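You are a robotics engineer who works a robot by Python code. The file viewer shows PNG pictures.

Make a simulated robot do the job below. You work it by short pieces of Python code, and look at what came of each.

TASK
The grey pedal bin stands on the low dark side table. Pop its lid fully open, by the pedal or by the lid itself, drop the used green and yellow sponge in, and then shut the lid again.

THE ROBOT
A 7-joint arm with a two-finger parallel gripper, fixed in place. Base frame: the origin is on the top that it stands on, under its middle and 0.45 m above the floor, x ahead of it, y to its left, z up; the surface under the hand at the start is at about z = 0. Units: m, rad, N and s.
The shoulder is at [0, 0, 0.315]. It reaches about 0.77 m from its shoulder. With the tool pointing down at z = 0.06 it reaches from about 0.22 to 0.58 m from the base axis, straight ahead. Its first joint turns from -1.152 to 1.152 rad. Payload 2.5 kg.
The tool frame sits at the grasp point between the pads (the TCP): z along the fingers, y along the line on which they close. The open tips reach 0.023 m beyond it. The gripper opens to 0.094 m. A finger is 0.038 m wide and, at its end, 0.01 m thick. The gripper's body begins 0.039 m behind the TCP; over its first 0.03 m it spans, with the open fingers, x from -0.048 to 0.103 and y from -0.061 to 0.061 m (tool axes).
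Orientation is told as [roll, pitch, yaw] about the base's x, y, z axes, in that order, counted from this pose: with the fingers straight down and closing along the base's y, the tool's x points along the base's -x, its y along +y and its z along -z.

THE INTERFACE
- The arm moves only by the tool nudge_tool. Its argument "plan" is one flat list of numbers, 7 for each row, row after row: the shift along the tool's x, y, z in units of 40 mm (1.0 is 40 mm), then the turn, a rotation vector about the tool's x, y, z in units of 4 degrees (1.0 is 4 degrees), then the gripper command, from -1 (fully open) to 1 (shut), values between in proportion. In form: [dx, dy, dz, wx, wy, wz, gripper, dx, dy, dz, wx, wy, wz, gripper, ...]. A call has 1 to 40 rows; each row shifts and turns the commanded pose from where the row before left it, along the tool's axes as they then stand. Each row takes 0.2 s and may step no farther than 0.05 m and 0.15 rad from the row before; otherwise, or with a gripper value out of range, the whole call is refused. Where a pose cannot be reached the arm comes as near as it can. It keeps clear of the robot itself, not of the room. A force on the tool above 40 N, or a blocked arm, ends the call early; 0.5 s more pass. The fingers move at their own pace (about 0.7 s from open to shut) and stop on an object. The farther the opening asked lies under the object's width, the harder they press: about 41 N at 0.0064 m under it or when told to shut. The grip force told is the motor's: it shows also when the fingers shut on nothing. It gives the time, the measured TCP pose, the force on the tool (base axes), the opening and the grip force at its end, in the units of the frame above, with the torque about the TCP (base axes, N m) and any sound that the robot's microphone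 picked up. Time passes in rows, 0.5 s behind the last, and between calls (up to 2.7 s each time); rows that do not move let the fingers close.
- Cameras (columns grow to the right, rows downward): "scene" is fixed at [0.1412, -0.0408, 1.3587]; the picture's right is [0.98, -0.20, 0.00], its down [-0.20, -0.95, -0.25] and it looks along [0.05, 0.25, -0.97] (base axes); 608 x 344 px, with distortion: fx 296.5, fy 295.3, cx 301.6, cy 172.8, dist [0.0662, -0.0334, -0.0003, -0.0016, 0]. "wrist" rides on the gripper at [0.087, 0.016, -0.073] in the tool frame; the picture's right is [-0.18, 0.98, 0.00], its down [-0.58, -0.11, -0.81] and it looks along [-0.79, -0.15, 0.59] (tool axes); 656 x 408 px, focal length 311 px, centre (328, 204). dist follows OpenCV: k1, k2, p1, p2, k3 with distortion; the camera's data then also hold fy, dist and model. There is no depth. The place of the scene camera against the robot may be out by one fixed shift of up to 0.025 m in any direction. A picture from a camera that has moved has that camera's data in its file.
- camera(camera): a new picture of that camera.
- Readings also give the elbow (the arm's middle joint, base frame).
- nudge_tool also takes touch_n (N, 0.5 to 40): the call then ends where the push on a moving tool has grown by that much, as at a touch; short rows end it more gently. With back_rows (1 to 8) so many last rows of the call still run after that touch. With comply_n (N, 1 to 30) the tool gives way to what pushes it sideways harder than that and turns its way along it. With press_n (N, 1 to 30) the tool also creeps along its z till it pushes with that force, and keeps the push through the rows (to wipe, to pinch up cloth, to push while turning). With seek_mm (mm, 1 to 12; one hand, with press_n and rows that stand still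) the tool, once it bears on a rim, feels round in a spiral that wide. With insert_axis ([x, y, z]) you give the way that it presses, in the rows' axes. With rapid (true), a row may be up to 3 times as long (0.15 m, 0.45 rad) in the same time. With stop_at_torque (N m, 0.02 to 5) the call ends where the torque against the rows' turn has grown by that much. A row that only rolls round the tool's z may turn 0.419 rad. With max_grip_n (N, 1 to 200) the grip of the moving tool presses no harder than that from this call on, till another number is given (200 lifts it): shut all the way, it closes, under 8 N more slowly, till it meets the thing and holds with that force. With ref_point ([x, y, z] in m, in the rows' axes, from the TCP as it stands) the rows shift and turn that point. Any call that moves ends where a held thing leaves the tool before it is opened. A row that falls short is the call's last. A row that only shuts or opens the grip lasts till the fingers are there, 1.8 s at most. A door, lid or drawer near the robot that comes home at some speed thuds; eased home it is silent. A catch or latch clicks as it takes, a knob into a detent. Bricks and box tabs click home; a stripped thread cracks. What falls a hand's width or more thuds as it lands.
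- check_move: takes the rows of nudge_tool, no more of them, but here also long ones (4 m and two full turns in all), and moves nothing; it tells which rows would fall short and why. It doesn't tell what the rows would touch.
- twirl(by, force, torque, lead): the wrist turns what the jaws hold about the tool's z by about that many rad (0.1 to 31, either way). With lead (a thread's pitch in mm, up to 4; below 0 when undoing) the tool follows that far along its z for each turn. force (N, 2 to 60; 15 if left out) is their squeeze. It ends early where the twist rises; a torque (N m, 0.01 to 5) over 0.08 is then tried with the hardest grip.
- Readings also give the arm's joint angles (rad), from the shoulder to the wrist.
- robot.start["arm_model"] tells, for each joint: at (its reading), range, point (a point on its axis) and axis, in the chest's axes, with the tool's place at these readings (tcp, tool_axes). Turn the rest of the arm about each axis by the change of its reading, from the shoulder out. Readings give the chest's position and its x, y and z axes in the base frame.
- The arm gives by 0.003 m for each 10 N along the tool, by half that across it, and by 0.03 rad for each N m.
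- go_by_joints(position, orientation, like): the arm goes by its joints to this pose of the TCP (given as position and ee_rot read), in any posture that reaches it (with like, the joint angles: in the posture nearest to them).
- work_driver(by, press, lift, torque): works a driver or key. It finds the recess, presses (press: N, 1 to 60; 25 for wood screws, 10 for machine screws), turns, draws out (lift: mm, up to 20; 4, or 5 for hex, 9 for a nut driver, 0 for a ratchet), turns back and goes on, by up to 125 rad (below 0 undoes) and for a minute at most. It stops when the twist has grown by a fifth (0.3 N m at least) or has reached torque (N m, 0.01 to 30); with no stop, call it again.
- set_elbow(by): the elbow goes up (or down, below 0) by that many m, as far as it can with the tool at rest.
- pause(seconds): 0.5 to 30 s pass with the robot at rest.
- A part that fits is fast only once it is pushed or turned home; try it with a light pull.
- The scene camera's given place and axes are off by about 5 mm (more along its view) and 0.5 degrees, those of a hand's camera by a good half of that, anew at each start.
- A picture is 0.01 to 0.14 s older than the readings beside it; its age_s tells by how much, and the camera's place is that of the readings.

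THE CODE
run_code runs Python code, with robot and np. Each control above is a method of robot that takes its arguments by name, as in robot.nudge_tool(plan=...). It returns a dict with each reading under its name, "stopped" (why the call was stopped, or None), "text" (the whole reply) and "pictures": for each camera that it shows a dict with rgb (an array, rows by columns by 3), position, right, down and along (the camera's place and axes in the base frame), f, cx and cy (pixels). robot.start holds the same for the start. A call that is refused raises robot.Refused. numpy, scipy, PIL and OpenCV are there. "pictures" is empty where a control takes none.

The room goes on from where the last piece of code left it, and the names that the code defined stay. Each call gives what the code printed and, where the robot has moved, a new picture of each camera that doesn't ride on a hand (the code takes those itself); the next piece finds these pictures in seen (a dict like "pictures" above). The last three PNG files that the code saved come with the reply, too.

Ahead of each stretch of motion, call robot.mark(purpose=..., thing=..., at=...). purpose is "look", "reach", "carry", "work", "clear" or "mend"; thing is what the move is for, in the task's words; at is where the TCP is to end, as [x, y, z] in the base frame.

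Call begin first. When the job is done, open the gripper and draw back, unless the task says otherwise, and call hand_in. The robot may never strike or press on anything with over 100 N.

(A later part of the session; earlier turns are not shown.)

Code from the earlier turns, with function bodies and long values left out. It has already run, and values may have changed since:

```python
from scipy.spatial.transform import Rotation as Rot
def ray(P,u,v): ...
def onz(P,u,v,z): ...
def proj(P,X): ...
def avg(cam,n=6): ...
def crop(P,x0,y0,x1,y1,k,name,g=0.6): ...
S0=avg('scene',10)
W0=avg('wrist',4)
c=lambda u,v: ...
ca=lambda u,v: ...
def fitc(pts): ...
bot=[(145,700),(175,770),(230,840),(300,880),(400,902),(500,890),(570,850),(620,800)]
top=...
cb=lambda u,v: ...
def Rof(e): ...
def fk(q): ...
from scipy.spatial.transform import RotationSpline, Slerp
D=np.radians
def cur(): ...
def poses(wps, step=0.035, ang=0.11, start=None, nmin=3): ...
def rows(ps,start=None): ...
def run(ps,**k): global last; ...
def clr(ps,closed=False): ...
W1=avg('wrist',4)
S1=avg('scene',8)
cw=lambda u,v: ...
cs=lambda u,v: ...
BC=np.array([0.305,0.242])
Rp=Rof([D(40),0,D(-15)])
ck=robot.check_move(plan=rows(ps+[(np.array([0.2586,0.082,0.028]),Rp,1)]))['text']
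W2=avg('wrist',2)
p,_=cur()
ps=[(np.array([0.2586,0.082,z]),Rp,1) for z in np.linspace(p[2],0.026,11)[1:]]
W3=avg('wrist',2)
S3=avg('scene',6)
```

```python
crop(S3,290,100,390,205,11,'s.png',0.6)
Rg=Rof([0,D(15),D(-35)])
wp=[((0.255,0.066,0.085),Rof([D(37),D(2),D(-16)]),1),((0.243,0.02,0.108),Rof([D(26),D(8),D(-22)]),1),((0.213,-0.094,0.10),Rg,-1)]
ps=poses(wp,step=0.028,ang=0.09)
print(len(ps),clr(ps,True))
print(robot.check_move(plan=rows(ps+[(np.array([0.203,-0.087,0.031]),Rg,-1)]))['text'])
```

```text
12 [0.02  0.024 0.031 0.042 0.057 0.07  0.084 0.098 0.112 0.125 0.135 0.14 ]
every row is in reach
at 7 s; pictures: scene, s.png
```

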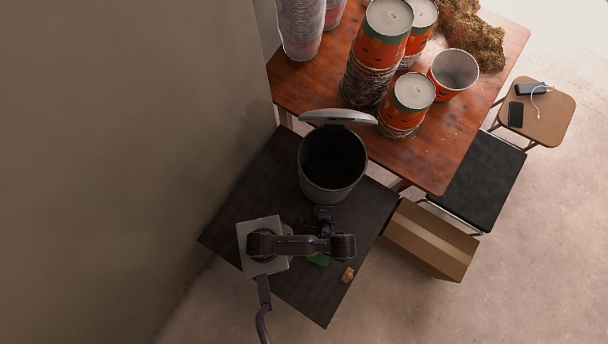

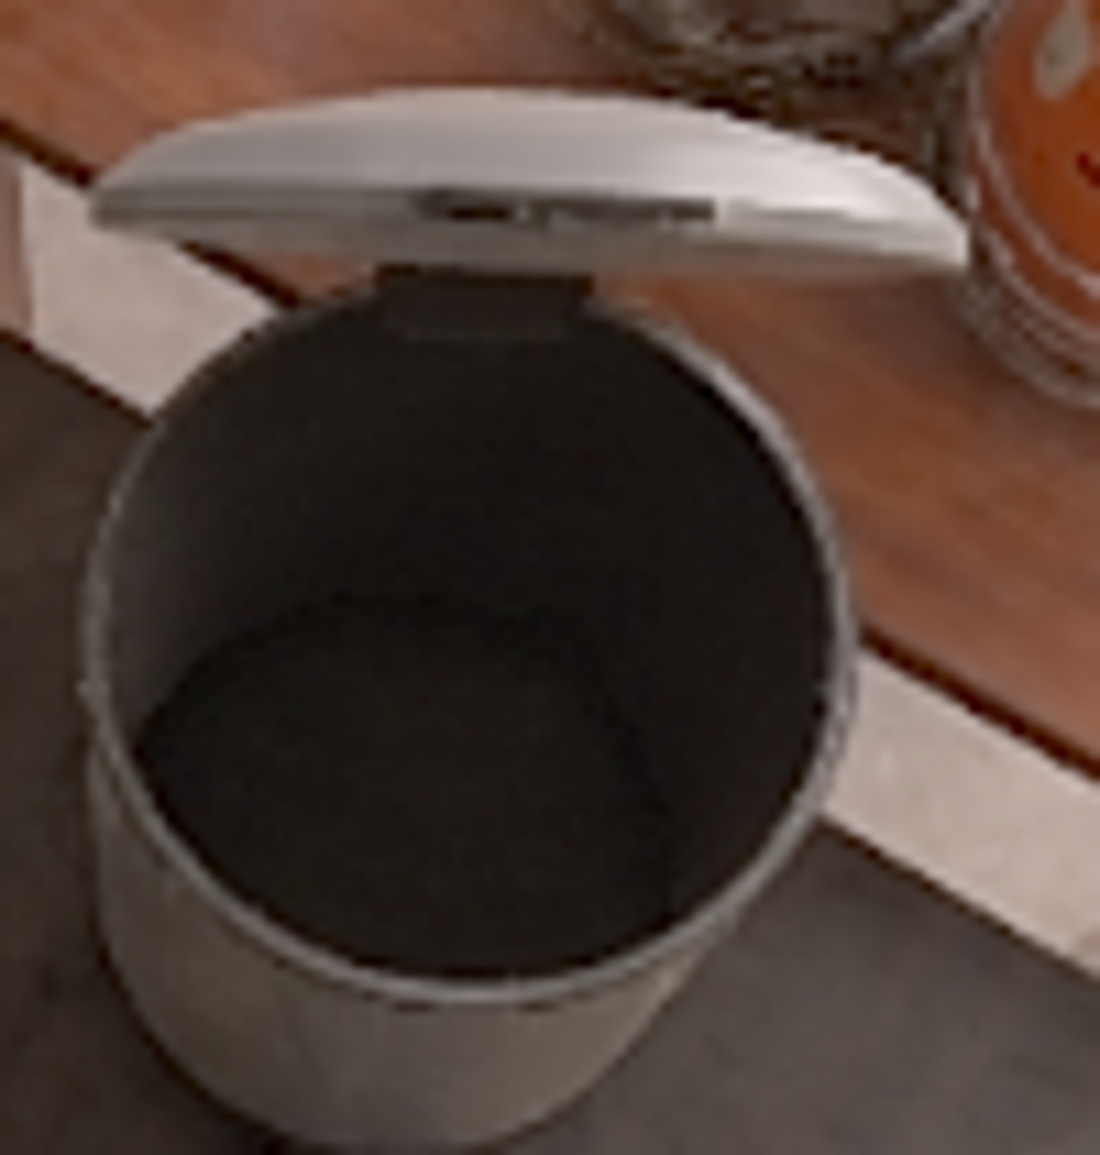

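```python
robot.mark(purpose='reach',thing='green and yellow sponge',at=[0.213,-0.094,0.10])
run(ps)
W4=avg('wrist',3);S4=avg('scene',8)
crop(W4,0,0,656,408,2,'w.png',0.65)
crop(S4,290,100,390,205,11,'s.png',0.6)
```

```text
time_s: 10.1
position: [0.215, -0.0926, 0.1001]
ee_rot: [-0.003, 0.263, -0.61]
ft_force: [0.2, 0.2, -0.2]
ft_torque: [0.0, 0.01, -0.01]
opening: 0.0941
grip_force: 0.1
joint angles: [-0.003, 0.637, -0.475, 2.349, 0.623, 0.572, -0.401]
elbow: [0.199, -0.0105, 0.5432]
joints allow a turn about the tool's z of: [3.84, -3.84]
chest position: [0.0002, -0.0006, 0.3149]
chest axes: [[1.0, 0.0, 0.0], [0.0, 1.0, 0.0], [0.0, 0.0, 1.0]]
heard: thud
at 10 s; pictures: scene, w.png, s.png
```

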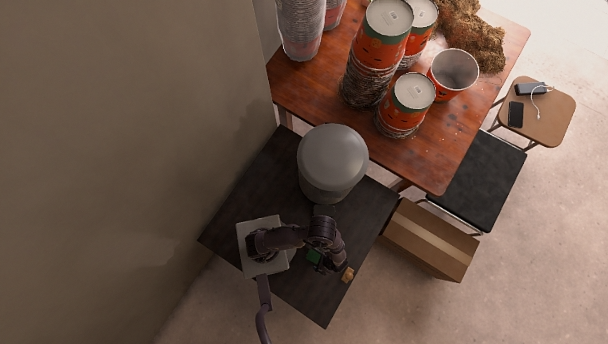

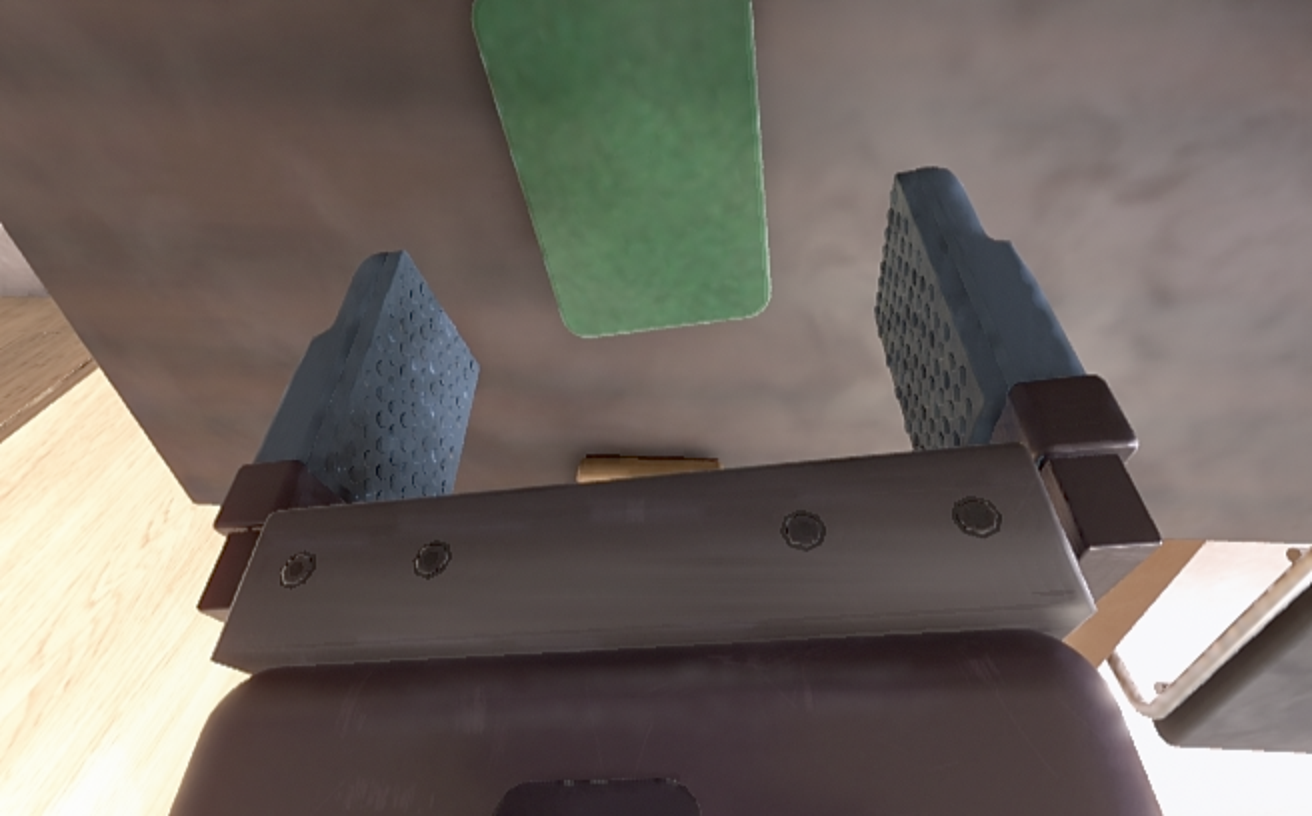

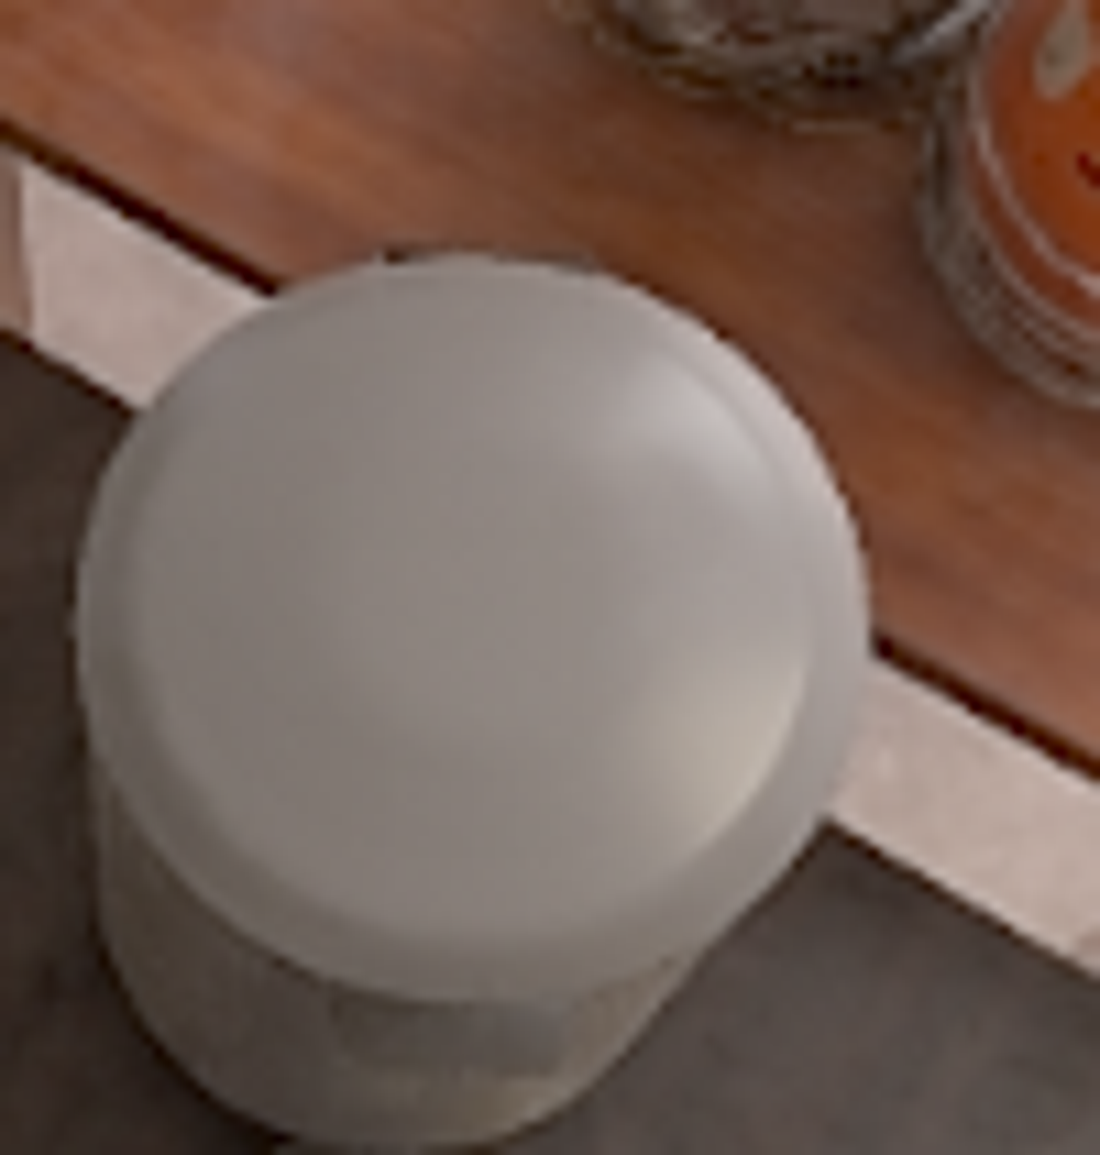

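```python
print('sponge',[onz(W4,*cw(*p),0.028)[:2].round(4) for p in [(473,20),(565,325),(590,337),(755,318),(771,295),(752,10)]])
print('table corner W4',onz(W4,*cw(190,503),0))
OFF=np.array([-0.009,-0.010,0])
def sh(P):
    Q=dict(P);Q['position']=np.array(P['position'])+OFF;return Q
c3=lambda u,v:(290+(u+.5)/11-.5,100+(v+.5)/11-.5)
rim=[(84,620),(105,510),(160,415),(270,322),(680,315),(760,385),(830,510),(857,650),(820,810),(720,930),(600,985),(480,1002),(350,985),(220,915),(125,790)]
print('bot',fitc([onz(sh(S0),*ca(*p),0.008) for p in bot]))
for z in (0.31,0.32,0.33,0.34,0.35,0.36):
    print(z,fitc([onz(sh(S3),*c3(*p),z) for p in rim]),fitc([onz(sh(S0),*ca(*p),z) for p in top]),
      'tab',[onz(sh(S4),*c3(*p),z)[:2].round(3) for p in [(330,1055),(560,1075)]],'hinge',[onz(sh(S4),*c3(*p),z)[:2].round(3) for p in [(385,243),(600,258)]])
for z in (0.58,0.6,0.62,0.64):
    a=[onz(sh(S3),*c3(*p),z)[:2] for p in [(415,197),(716,213)]];print(z,np.round(a,3),np.linalg.norm(a[0]-a[1]).round(3))
for z in (0.44,0.46,0.48,0.5):
    a=[onz(sh(S3),*c3(*p),z)[:2] for p in [(90,213),(968,262)]];print(z,np.round(a,3),np.mean(a,0).round(3),np.linalg.norm(a[0]-a[1]).round(3),np.degrees(np.arctan2(*(a[1]-a[0])[::-1])).round(1))
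for z in (0.32,0.33,0.34,0.35,0.36,0.37):
    print(z,[np.linalg.norm(onz(W0,440+(u+.5)/6-.5,(v+.5)/6-.5,z)[:2]-BC).round(3) for u,v in [(358,10),(370,100),(390,185),(430,290),(520,425),(700,550),(950,590),(1290,548)]])
```

```text
sponge [array([ 0.1476, -0.0918]), array([ 0.2147, -0.1399]), array([ 0.223 , -0.1376]), array([ 0.2534, -0.0956]), array([ 0.2506, -0.0872]), array([ 0.1915, -0.0451])]
table corner W4 [ 0.15953912 -0.36772412  0.        ]
bot (array([0.3048, 0.2422, 0.1243]), np.float64(0.0009))
0.31 (array([0.3128, 0.2539, 0.1307]), np.float64(0.0037)) (array([0.3128, 0.2554, 0.1336]), np.float64(0.0014)) tab [array([0.233, 0.12 ]), array([0.305, 0.098])] hinge [array([0.315, 0.396]), array([0.386, 0.375])]
0.32 (array([0.3111, 0.251 , 0.1294]), np.float64(0.0037)) (array([0.3111, 0.2525, 0.1324]), np.float64(0.0013)) tab [array([0.232, 0.118]), array([0.303, 0.097])] hinge [array([0.313, 0.391]), array([0.384, 0.371])]
0.33 (array([0.3094, 0.2481, 0.1282]), np.float64(0.0036)) (array([0.3093, 0.2496, 0.1311]), np.float64(0.0013)) tab [array([0.231, 0.117]), array([0.302, 0.095])] hinge [array([0.311, 0.387]), array([0.382, 0.367])]
0.34 (array([0.3077, 0.2452, 0.1269]), np.float64(0.0036)) (array([0.3076, 0.2467, 0.1298]), np.float64(0.0013)) tab [array([0.231, 0.115]), array([0.3  , 0.094])] hinge [array([0.31 , 0.383]), array([0.379, 0.363])]
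0.35 (array([0.3059, 0.2423, 0.1257]), np.float64(0.0036)) (array([0.3059, 0.2438, 0.1286]), np.float64(0.0013)) tab [array([0.23 , 0.113]), array([0.299, 0.092])] hinge [array([0.308, 0.379]), array([0.377, 0.359])]
0.36 (array([0.3042, 0.2394, 0.1245]), np.float64(0.0035)) (array([0.3042, 0.2408, 0.1273]), np.float64(0.0013)) tab [array([0.229, 0.112]), array([0.297, 0.091])] hinge [array([0.306, 0.374]), array([0.374, 0.355])]
0.58 [[0.278 0.292]
 [0.353 0.271]] 0.078
0.6 [[0.274 0.283]
 [0.347 0.263]] 0.076
0.62 [[0.271 0.274]
 [0.342 0.255]] 0.074
0.64 [[0.267 0.265]
 [0.336 0.246]] 0.072
0.44 [[0.206 0.368]
 [0.463 0.298]] [0.335 0.333] 0.266 -15.4
0.46 [[0.205 0.359]
 [0.456 0.29 ]] [0.33  0.325] 0.261 -15.4
0.48 [[0.203 0.35 ]
 [0.449 0.283]] [0.326 0.316] 0.255 -15.4
0.5 [[0.202 0.341]
 [0.442 0.275]] [0.322 0.308] 0.249 -15.4
0.32 [np.float64(0.13), np.float64(0.131), np.float64(0.133), np.float64(0.135), np.float64(0.141), np.float64(0.15), np.float64(0.159), np.float64(0.166)]
0.33 [np.float64(0.132), np.float64(0.132), np.float64(0.133), np.float64(0.135), np.float64(0.139), np.float64(0.145), np.float64(0.15), np.float64(0.155)]
0.34 [np.float64(0.134), np.float64(0.134), np.float64(0.135), np.float64(0.135), np.float64(0.137), np.float64(0.14), np.float64(0.143), np.float64(0.145)]
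0.35 [np.float64(0.137), np.float64(0.136), np.float64(0.136), np.float64(0.136), np.float64(0.136), np.float64(0.136), np.float64(0.136), np.float64(0.135)]
0.36 [np.float64(0.14), np.float64(0.139), np.float64(0.138), np.float64(0.137), np.float64(0.135), np.float64(0.133), np.float64(0.13), np.float64(0.125)]
0.37 [np.float64(0.143), np.float64(0.142), np.float64(0.14), np.float64(0.138), np.float64(0.135), np.float64(0.131), np.float64(0.124), np.float64(0.117)]
at 10 s; pictures: none, as the robot has not moved
```

```python
az=D(74.6); b=np.array([np.cos(az),np.sin(az),0]); hx=np.array([np.sin(az),-np.cos(az),0]); ez=np.array([0,0,1.])
BC=np.array([0.306,0.243]); H=np.array([0.341,0.369,0.353])
Rl=lambda down: Rof([D(90-down),0,az-np.pi/2])
pre=np.array([0.2645,0.1025,0.370])-0.056*b
p0,Rc=cur(); w0=p0-0.171*Rc[:,2]; w1=pre-0.171*Rl(0)[:,2]
sl=Slerp([0,1],Rot.from_matrix([Rc,Rl(0)]))
wp=[(w0+(w1-w0)*t+0.171*sl(t).as_matrix()[:,2],sl(t).as_matrix(),-1) for t in (0.25,0.5,0.75,1)]
ps=poses(wp,step=0.036,ang=0.125)
print(len(ps),clr(ps)); print(np.round([p[0] for p in ps],3))
LT=np.array([0,-0.047,0.023])
def lidpt(th,rho,n=0): return H+rho*(-b*np.cos(D(th))+ez*np.sin(D(th)))+n*(b*np.sin(D(th))+ez*np.cos(D(th)))
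lift=[(lidpt(th,np.interp(th,[0,30],[0.264,0.25]))-Rl(max(0,th)*0.15)@LT,Rl(max(0,th)*0.15),-1) for th in range(-3,106,6)]
print(robot.check_move(plan=rows(ps+lift))['text'])
```

```text
15 [0.136 0.13  0.119 0.103 0.088 0.074 0.062 0.053 0.046 0.042 0.041 0.043
 0.047 0.054 0.052]
[[ 0.217 -0.087  0.103]
 [ 0.222 -0.075  0.11 ]
 [ 0.229 -0.059  0.122]
 [ 0.235 -0.043  0.136]
 [ 0.241 -0.028  0.151]
 [ 0.246 -0.013  0.17 ]
 [ 0.25   0.     0.191]
 [ 0.253  0.012  0.212]
 [ 0.255  0.023  0.236]
 [ 0.257  0.032  0.262]
 [ 0.257  0.038  0.288]
 [ 0.256  0.043  0.314]
 [ 0.253  0.047  0.342]
 [ 0.251  0.048  0.36 ]
 [ 0.25   0.049  0.37 ]]
every row is in reach
at 10 s; pictures: scene
```

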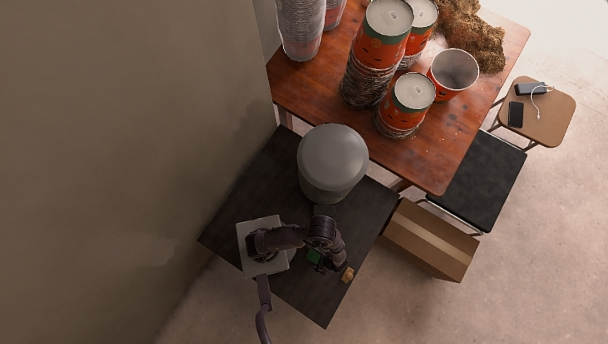

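```python
robot.mark(purpose='mend',thing='lid of the grey bin, which fell shut',at=[float(x) for x in pre])
run(ps)
W5=avg('wrist',3);S5=avg('scene',8)
crop(W5,0,0,656,408,2,'w.png',0.7)
crop(S5,230,100,410,290,6,'s.png',0.6)
```

```text
time_s: 13.4
position: [0.2488, 0.0462, 0.3684]
ee_rot: [1.572, -0.001, -0.268]
ft_force: [-0.4, -0.9, 0.9]
ft_torque: [0.01, 0.0, 0.01]
opening: 0.0941
grip_force: 0.0
joint angles: [0.468, 0.101, -0.066, 2.501, 1.346, 1.712, -1.047]
elbow: [0.0497, -0.0255, 0.6126]
joints allow a turn about the tool's z of: [4.014, -1.92]
chest position: [0.0002, -0.0006, 0.3149]
chest axes: [[1.0, 0.0, 0.0], [0.0, 1.0, 0.0], [0.0, 0.0, 1.0]]
at 13 s; pictures: scene, w.png, s.png
```

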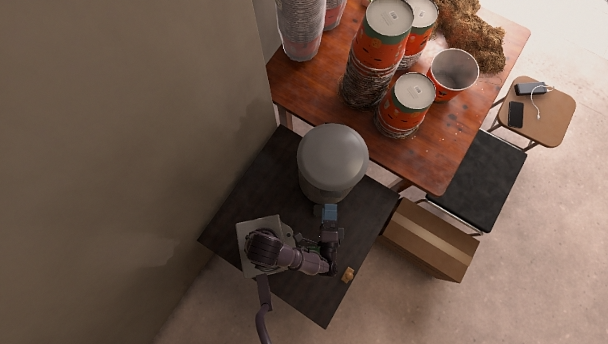

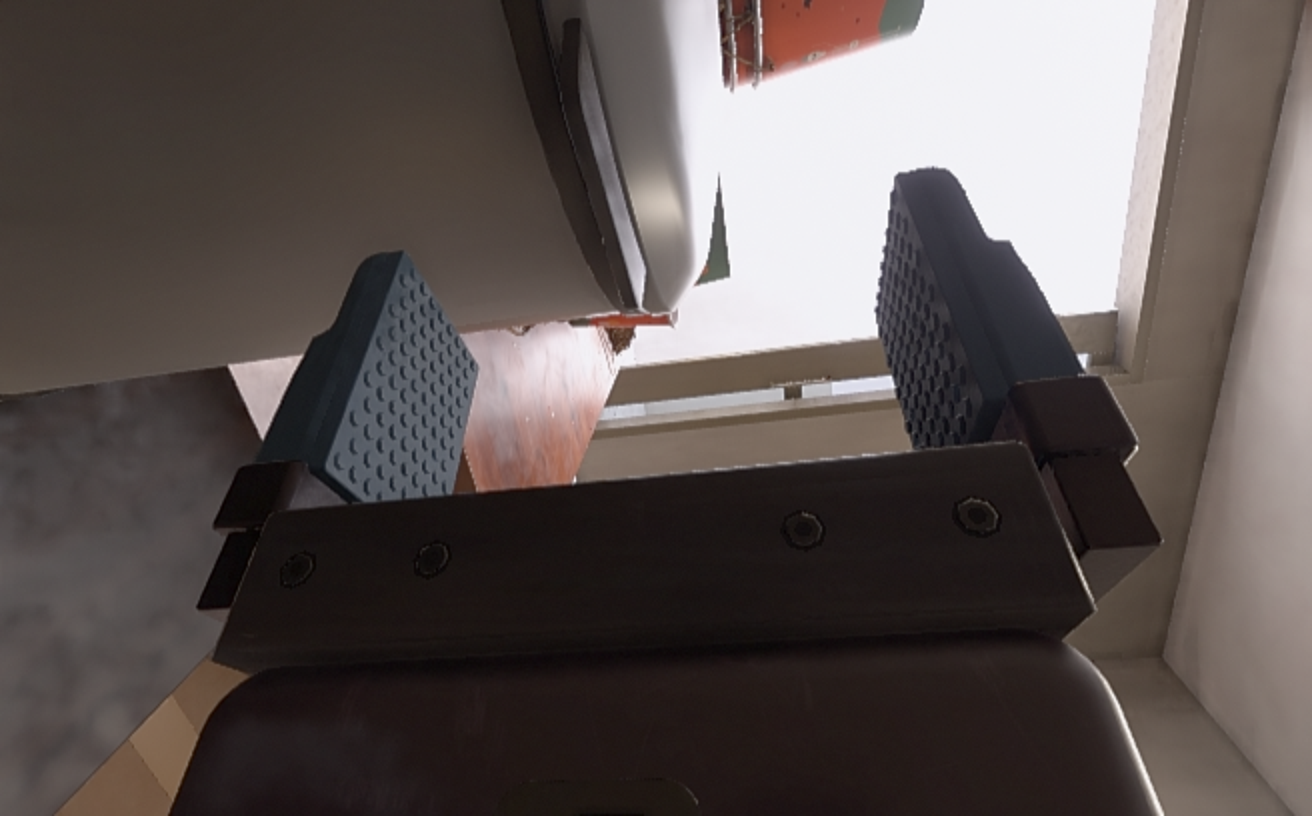

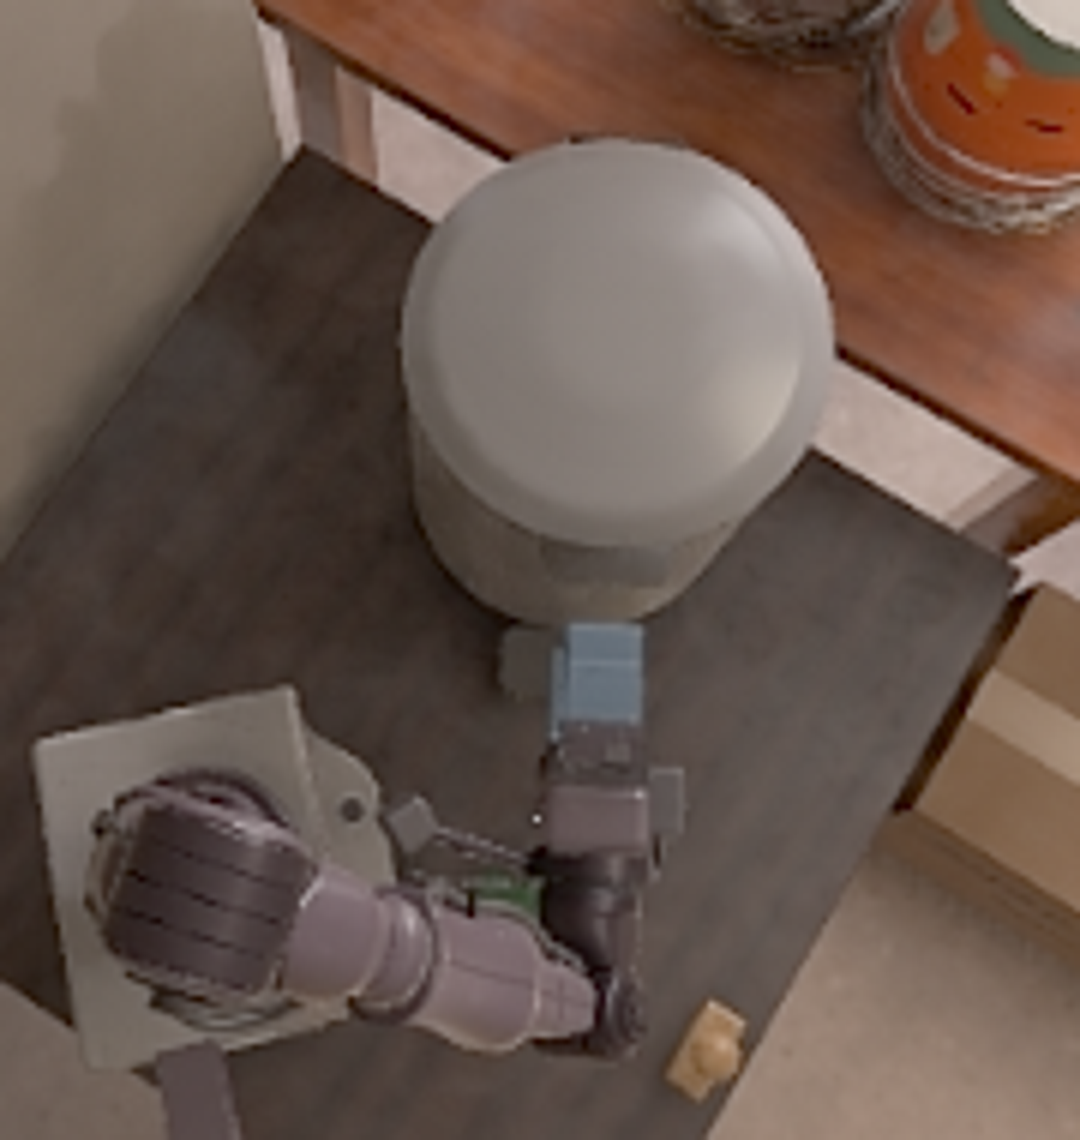

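```python
c5=lambda u,v:(230+(u+.5)/6-.5,100+(v+.5)/6-.5)
p,R=cur()
tip=p+R@np.array([0,0.052,0.023]); o=tip-onz(S5,*c5(606,623),tip[2]);print('offset at tip',o)
def tri(A,a,B,bb):
    r1,r2=ray(A,*a),ray(B,*bb);o1,o2=np.array(A['position']),np.array(B['position'])
    t=np.linalg.lstsq(np.c_[r1,-r2],o2-o1,rcond=None)[0]
    return ((o1+t[0]*r1+o2+t[1]*r2)/2).round(4),np.linalg.norm(o1+t[0]*r1-o2-t[1]*r2).round(4)
OFF=o.copy()
print('tab L corner',tri(W5,cw(578,85),sh(S4),c3(330,1055)),'R',tri(W5,cw(643,300),sh(S4),c3(560,1075)))
def oncyl(P,u,v,r=0.127):
    d=ray(P,u,v);o=np.array(P['position']);e=o[:2]-BC
    t=np.roots([d[:2]@d[:2],2*e@d[:2],e@e-r*r]);return (o+d*np.min(t.real)).round(4)
for q in [(502,0),(540,0),(548,5),(566,22),(579,20),(535,140),(575,250)]: print(q,oncyl(W5,*cw(*q)))
for q in [(0,394),(230,364),(470,333),(600,316),(660,310)]:
    d=ray(W5,*cw(*q));e=BC-np.array(W5['position'])[:2];print('sil radius',abs(d[0]*e[1]-d[1]*e[0])/np.linalg.norm(d[:2]), W5['position'][2]+d[2]*(e@d[:2])/(d[:2]@d[:2]))
for z in (0.36,0.365,0.37):
    print(z,fitc([onz(sh(S3),*c3(*p),z) for p in rim]),fitc([onz(sh(S0),*ca(*p),z+.008) for p in top]),[onz(sh(S4),*c3(*p),z)[:2].round(3) for p in [(330,1055),(560,1075),(385,243),(600,258)]])
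crop(W5,220,0,380,180,6,'w.png',0.55)
```

```text
offset at tip [-5.65390223e-03 -1.12226691e-02  5.55111512e-17]
tab L corner (array([0.2337, 0.1099, 0.356 ]), np.float64(0.0037)) R (array([0.2995, 0.0926, 0.3562]), np.float64(0.0052))
(502, 0) [0.2345 0.138  0.3385]
(540, 0) [0.2357 0.1372 0.347 ]
(548, 5) [0.2367 0.1365 0.3485]
(566, 22) [0.24   0.1345 0.3517]
(579, 20) [0.2401 0.1344 0.3547]
(535, 140) [0.2617 0.124  0.3364]
(575, 250) [0.2989 0.1162 0.3357]
sil radius 0.1251857836395113 0.014586526897587604
sil radius 0.12569163346361964 0.14537084211159668
sil radius 0.1262885734515265 0.2655913867901524
sil radius 0.12649553990746648 0.3247899963059331
sil radius 0.12734808405807513 0.3508023615273129
0.36 (array([0.3076, 0.2382, 0.1245]), np.float64(0.0035)) (array([0.3061, 0.2373, 0.1263]), np.float64(0.0013)) [array([0.232, 0.11 ]), array([0.3 , 0.09]), array([0.309, 0.373]), array([0.378, 0.353])]
0.365 (array([0.3067, 0.2367, 0.1238]), np.float64(0.0035)) (array([0.3053, 0.2358, 0.1256]), np.float64(0.0013)) [array([0.231, 0.11 ]), array([0.299, 0.089]), array([0.309, 0.371]), array([0.376, 0.351])]
0.37 (array([0.3058, 0.2353, 0.1232]), np.float64(0.0035)) (array([0.3044, 0.2344, 0.125 ]), np.float64(0.0013)) [array([0.231, 0.109]), array([0.299, 0.088]), array([0.308, 0.369]), array([0.375, 0.349])]
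at 13 s; pictures: w.png
```

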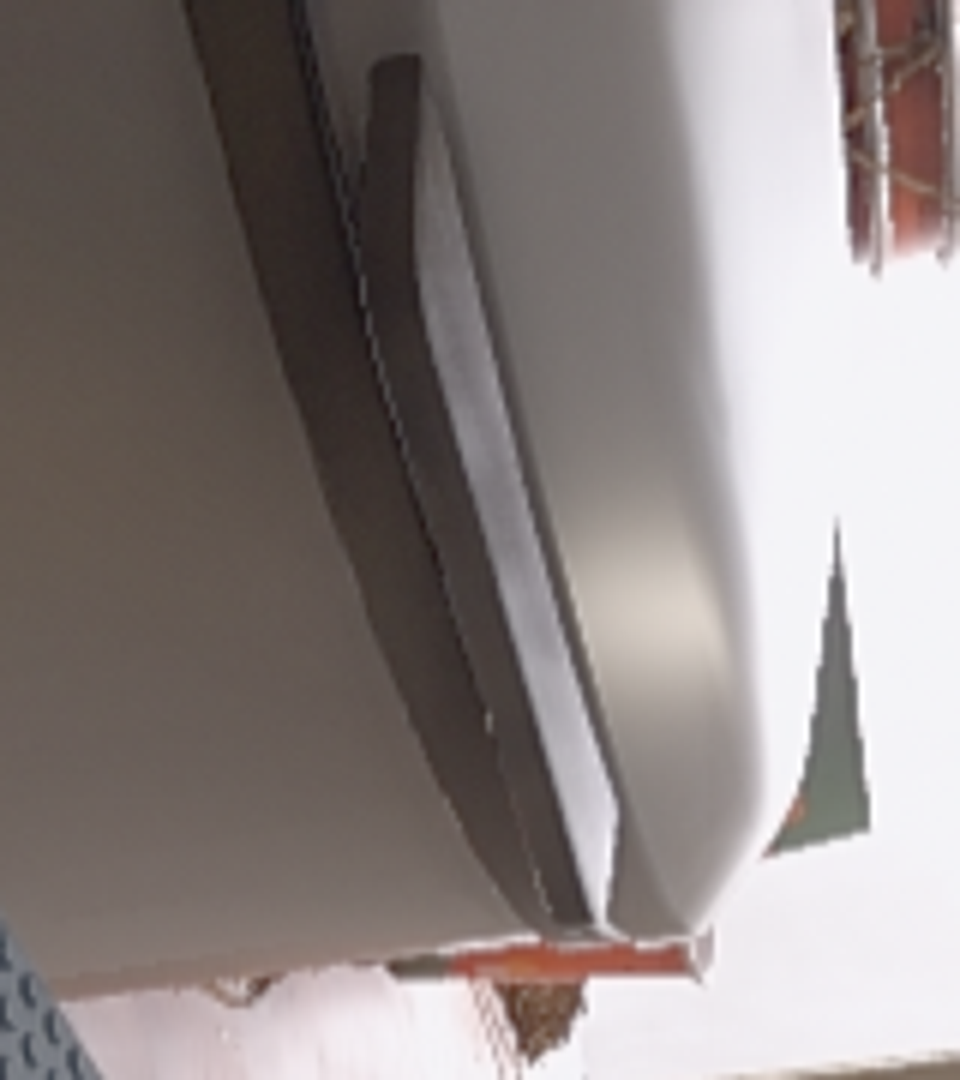

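```python
H=np.array([0.340,0.365,0.351])
def liftpose(th,rho,g=-1,k=0.25):
    R=Rl(max(0,th)*k); return (lidpt(th,rho)-R@LT,R,g)
print((H-np.array([0.2666,0.1012,0.351]))@b,(H-np.array([0.2666,0.1012,0.351]))@hx,(H-p)@hx)
a=poses([liftpose(-4.5,0.268),liftpose(-1.8,0.2605)],step=0.018)
ths=[0.5,4,9,15,21,27,33,39,45,50,54,56]
l=[liftpose(t,0.2605) for t in ths]
ck=robot.check_move(plan=rows(a+l+[liftpose(t,0.26) for t in range(62,106,6)]))['text'];print(ck);assert ck.startswith('every')
robot.mark(purpose='work',thing='lid of the grey bin',at=[float(x) for x in l[-1][0]])
run(a+l)
W6=avg('wrist',3);S6=avg('scene',6)
crop(W6,0,0,656,408,2,'w.png',0.7)
crop(S6,250,60,430,250,6,'s.png',0.6)
```

```text
0.27382018666049 0.0007108988777634889 0.0032662106113561695
every row is in reach
time_s: 17.4
position: [0.2953, 0.2162, 0.619]
ee_rot: [1.33, 0.005, -0.268]
ft_force: [-0.8, -0.1, -1.5]
ft_torque: [-0.05, 0.01, -0.01]
opening: 0.0941
grip_force: 0.1
joint angles: [0.216, -0.239, 0.339, 1.733, 1.367, 1.213, 0.166]
elbow: [-0.0451, 0.0171, 0.6123]
joints allow a turn about the tool's z of: [2.793, -3.142]
chest position: [0.0002, -0.0006, 0.3149]
chest axes: [[1.0, 0.0, 0.0], [0.0, 1.0, 0.0], [0.0, 0.0, 1.0]]
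at 17 s; pictures: scene, w.png, s.png
```

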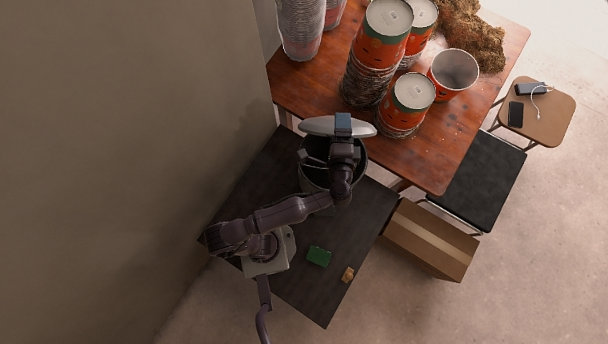

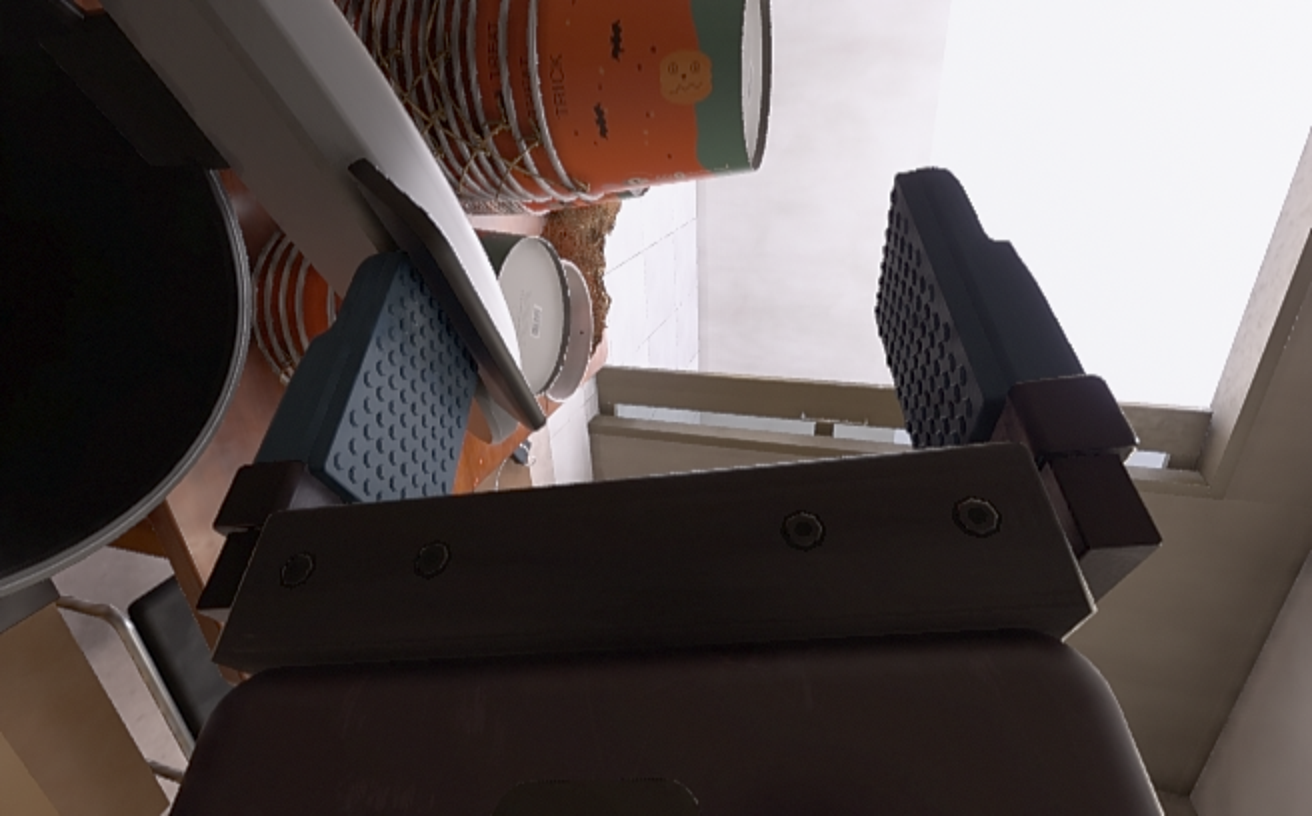

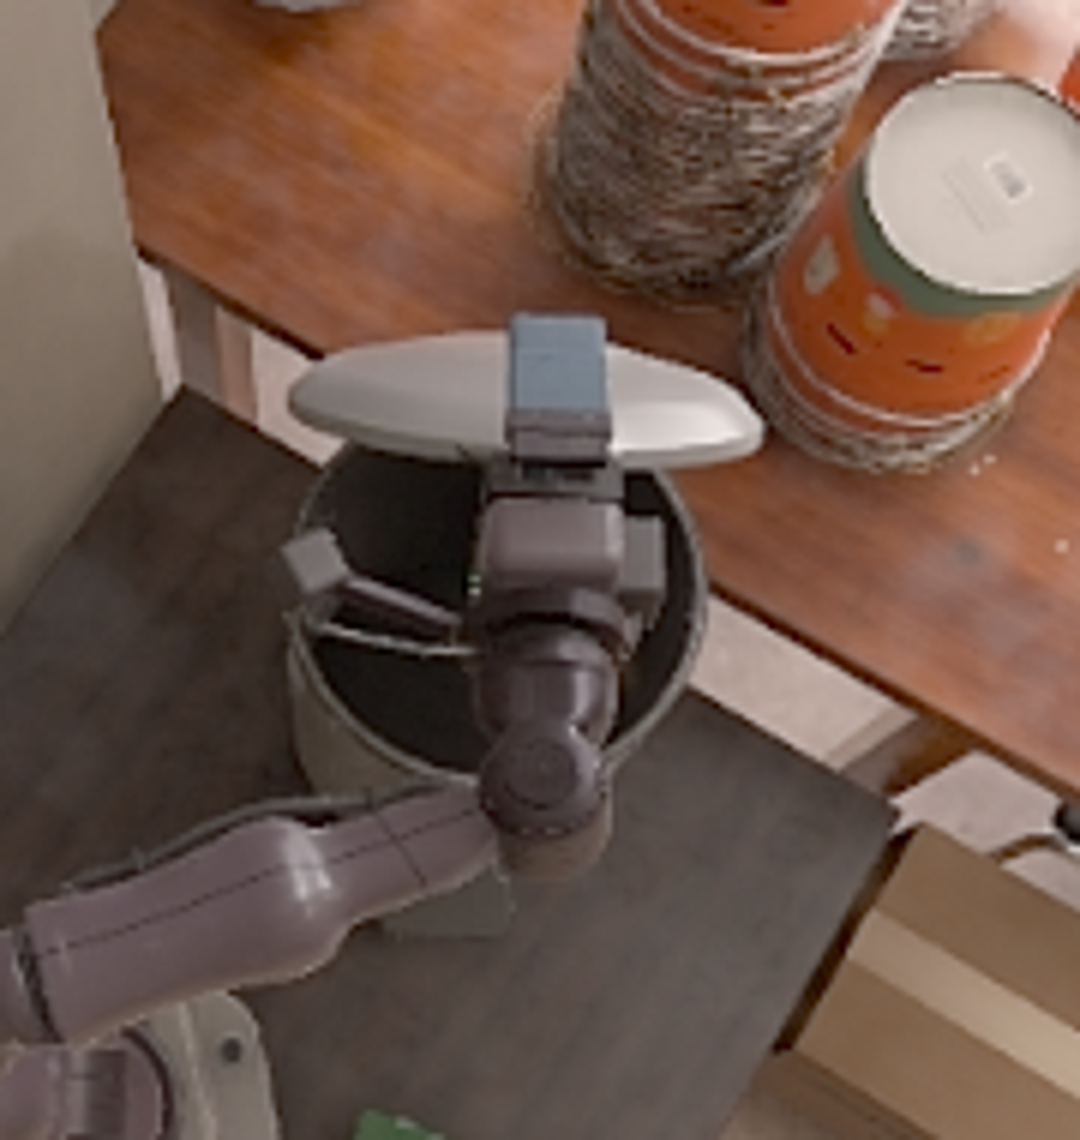

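```python
def onlat(P,u,v,lat):
    d=ray(P,u,v);o=np.array(P['position']);X=o+d*(lat-(o-H)@hx)/(d@hx);e=X-H
    return X.round(4),'rho',np.hypot(e@b,e[2]).round(4),'th',np.degrees(np.arctan2(e[2],-e@b)).round(1)
print(onlat(W6,*cw(412,232),-0.037),onlat(W6,*cw(535,428),0.035),onlat(W6,*cw(350,168),-0.038))
l=[liftpose(t,0.2595) for t in (60,64,68,72,76,80,84,88)]
robot.mark(purpose='work',thing='lid of the grey bin',at=[float(x) for x in l[-1][0]])
run(l,touch_n=3.5)
W7=avg('wrist',3);S7=avg('scene',6)
crop(W7,0,0,656,408,2,'w.png',0.7)
crop(S7,250,40,430,230,6,'s.png',0.6)
```

```text
(array([0.2626, 0.2233, 0.5853]), 'rho', np.float64(0.2821), 'th', np.float64(56.1)) (array([0.3348, 0.2145, 0.5749]), 'rho', np.float64(0.2675), 'th', np.float64(56.8)) (array([0.2658, 0.2389, 0.5645]), 'rho', np.float64(0.256), 'th', np.float64(56.5))
time_s: 23.8
position: [0.3383, 0.3538, 0.6593]
ee_rot: [1.183, -0.004, -0.27]
ft_force: [0.6, 0.3, 0.5]
ft_torque: [-0.02, 0.02, -0.02]
opening: 0.0941
grip_force: 0.1
joint angles: [-0.122, 0.215, 0.63, 1.07, 0.581, 0.923, 0.831]
elbow: [0.0831, 0.0267, 0.6032]
joints allow a turn about the tool's z of: [2.094, -4.363]
chest position: [0.0002, -0.0006, 0.3149]
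chest axes: [[1.0, 0.0, 0.0], [0.0, 1.0, 0.0], [0.0, 0.0, 1.0]]
at 24 s; pictures: scene, w.png, s.png
```

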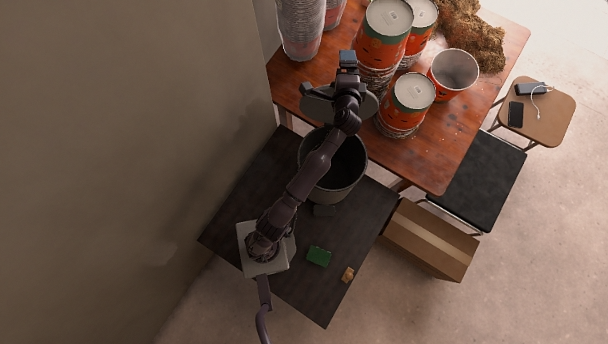

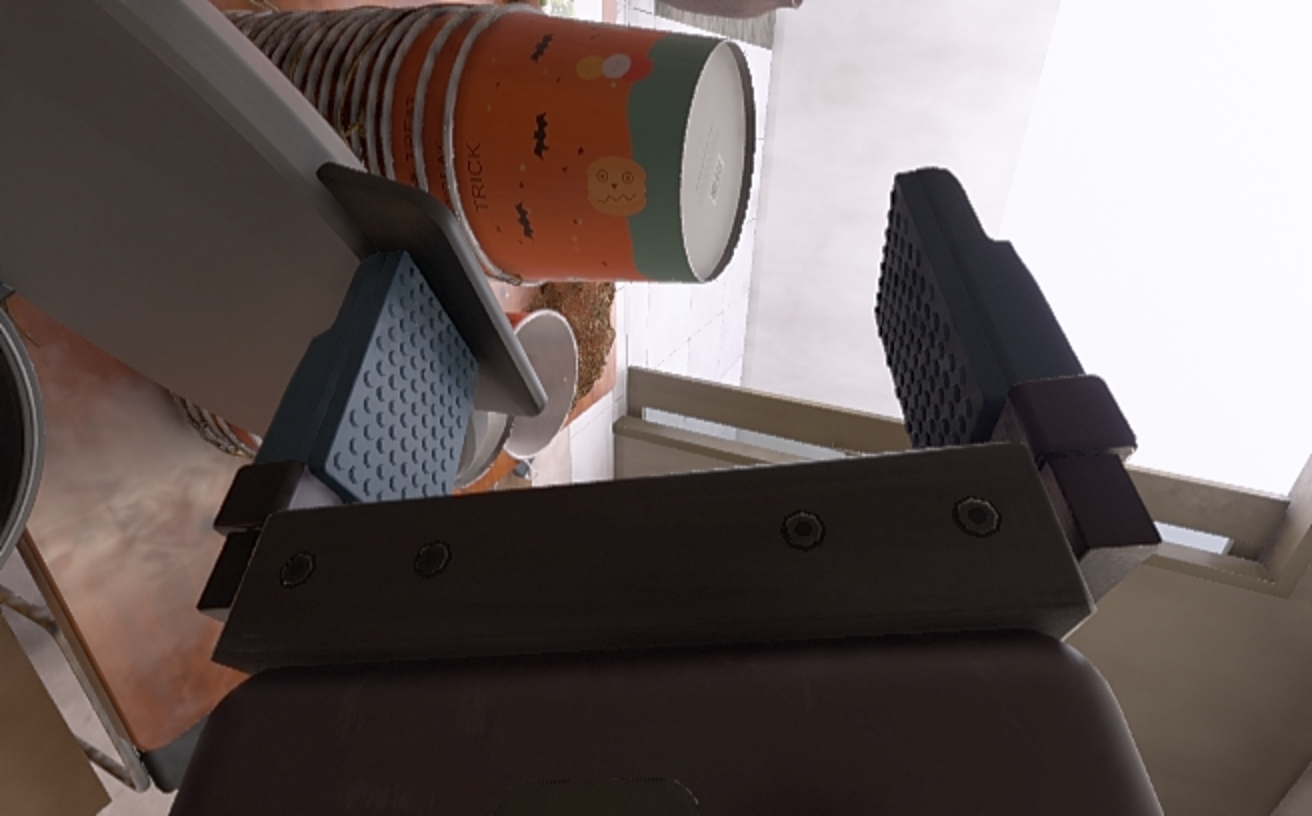

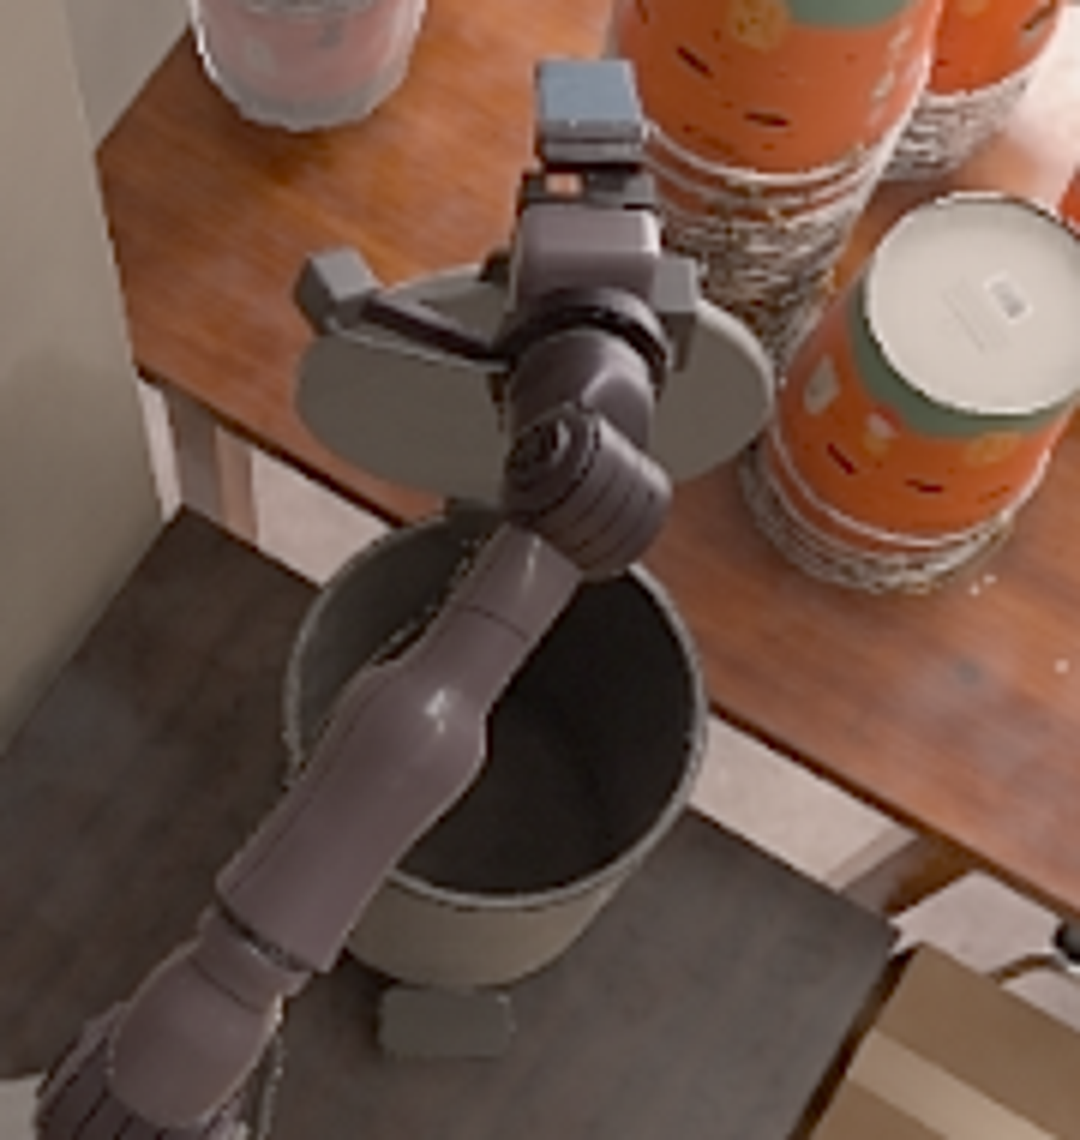

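```python
print('bucket stack',onz(sh(S0),362,108,0.30),onz(sh(S0),340,88,0.30),tri(W7,cw(715,160),sh(S0),(389,15)))
l=[liftpose(t,0.259) for t in (90,92,94,96,98)]
robot.mark(purpose='work',thing='lid of the grey bin',at=[float(x) for x in l[-1][0]])
run(l,touch_n=3.0)
W8=avg('wrist',3);S8=avg('scene',6)
crop(W8,0,0,656,408,2,'w.png',0.7)
crop(S8,250,40,430,230,6,'s.png',0.6)
```

```text
bucket stack [0.47507373 0.4245217  0.3       ] [0.41166753 0.52644328 0.3       ] (array([0.5582, 0.5958, 0.5564]), np.float64(0.0139))
time_s: 25.6
position: [0.3439, 0.3749, 0.6616]
ee_rot: [1.163, 0.004, -0.27]
ft_force: [-0.1, -0.2, 0.0]
ft_torque: [-0.05, -0.02, -0.01]
opening: 0.0941
grip_force: 0.1
joint angles: [-0.244, 0.3, 0.606, 0.941, 0.44, 0.944, 0.942]
elbow: [0.104, 0.0435, 0.5943]
joints allow a turn about the tool's z of: [2.094, -4.363]
chest position: [0.0002, -0.0006, 0.3149]
chest axes: [[1.0, 0.0, 0.0], [0.0, 1.0, 0.0], [0.0, 0.0, 1.0]]
stopped in row 4: the force on the tool changed by as much as was asked; the commanded pose now lies on the row's line, as far along as the tool got
at 26 s; pictures: scene, w.png, s.png
```

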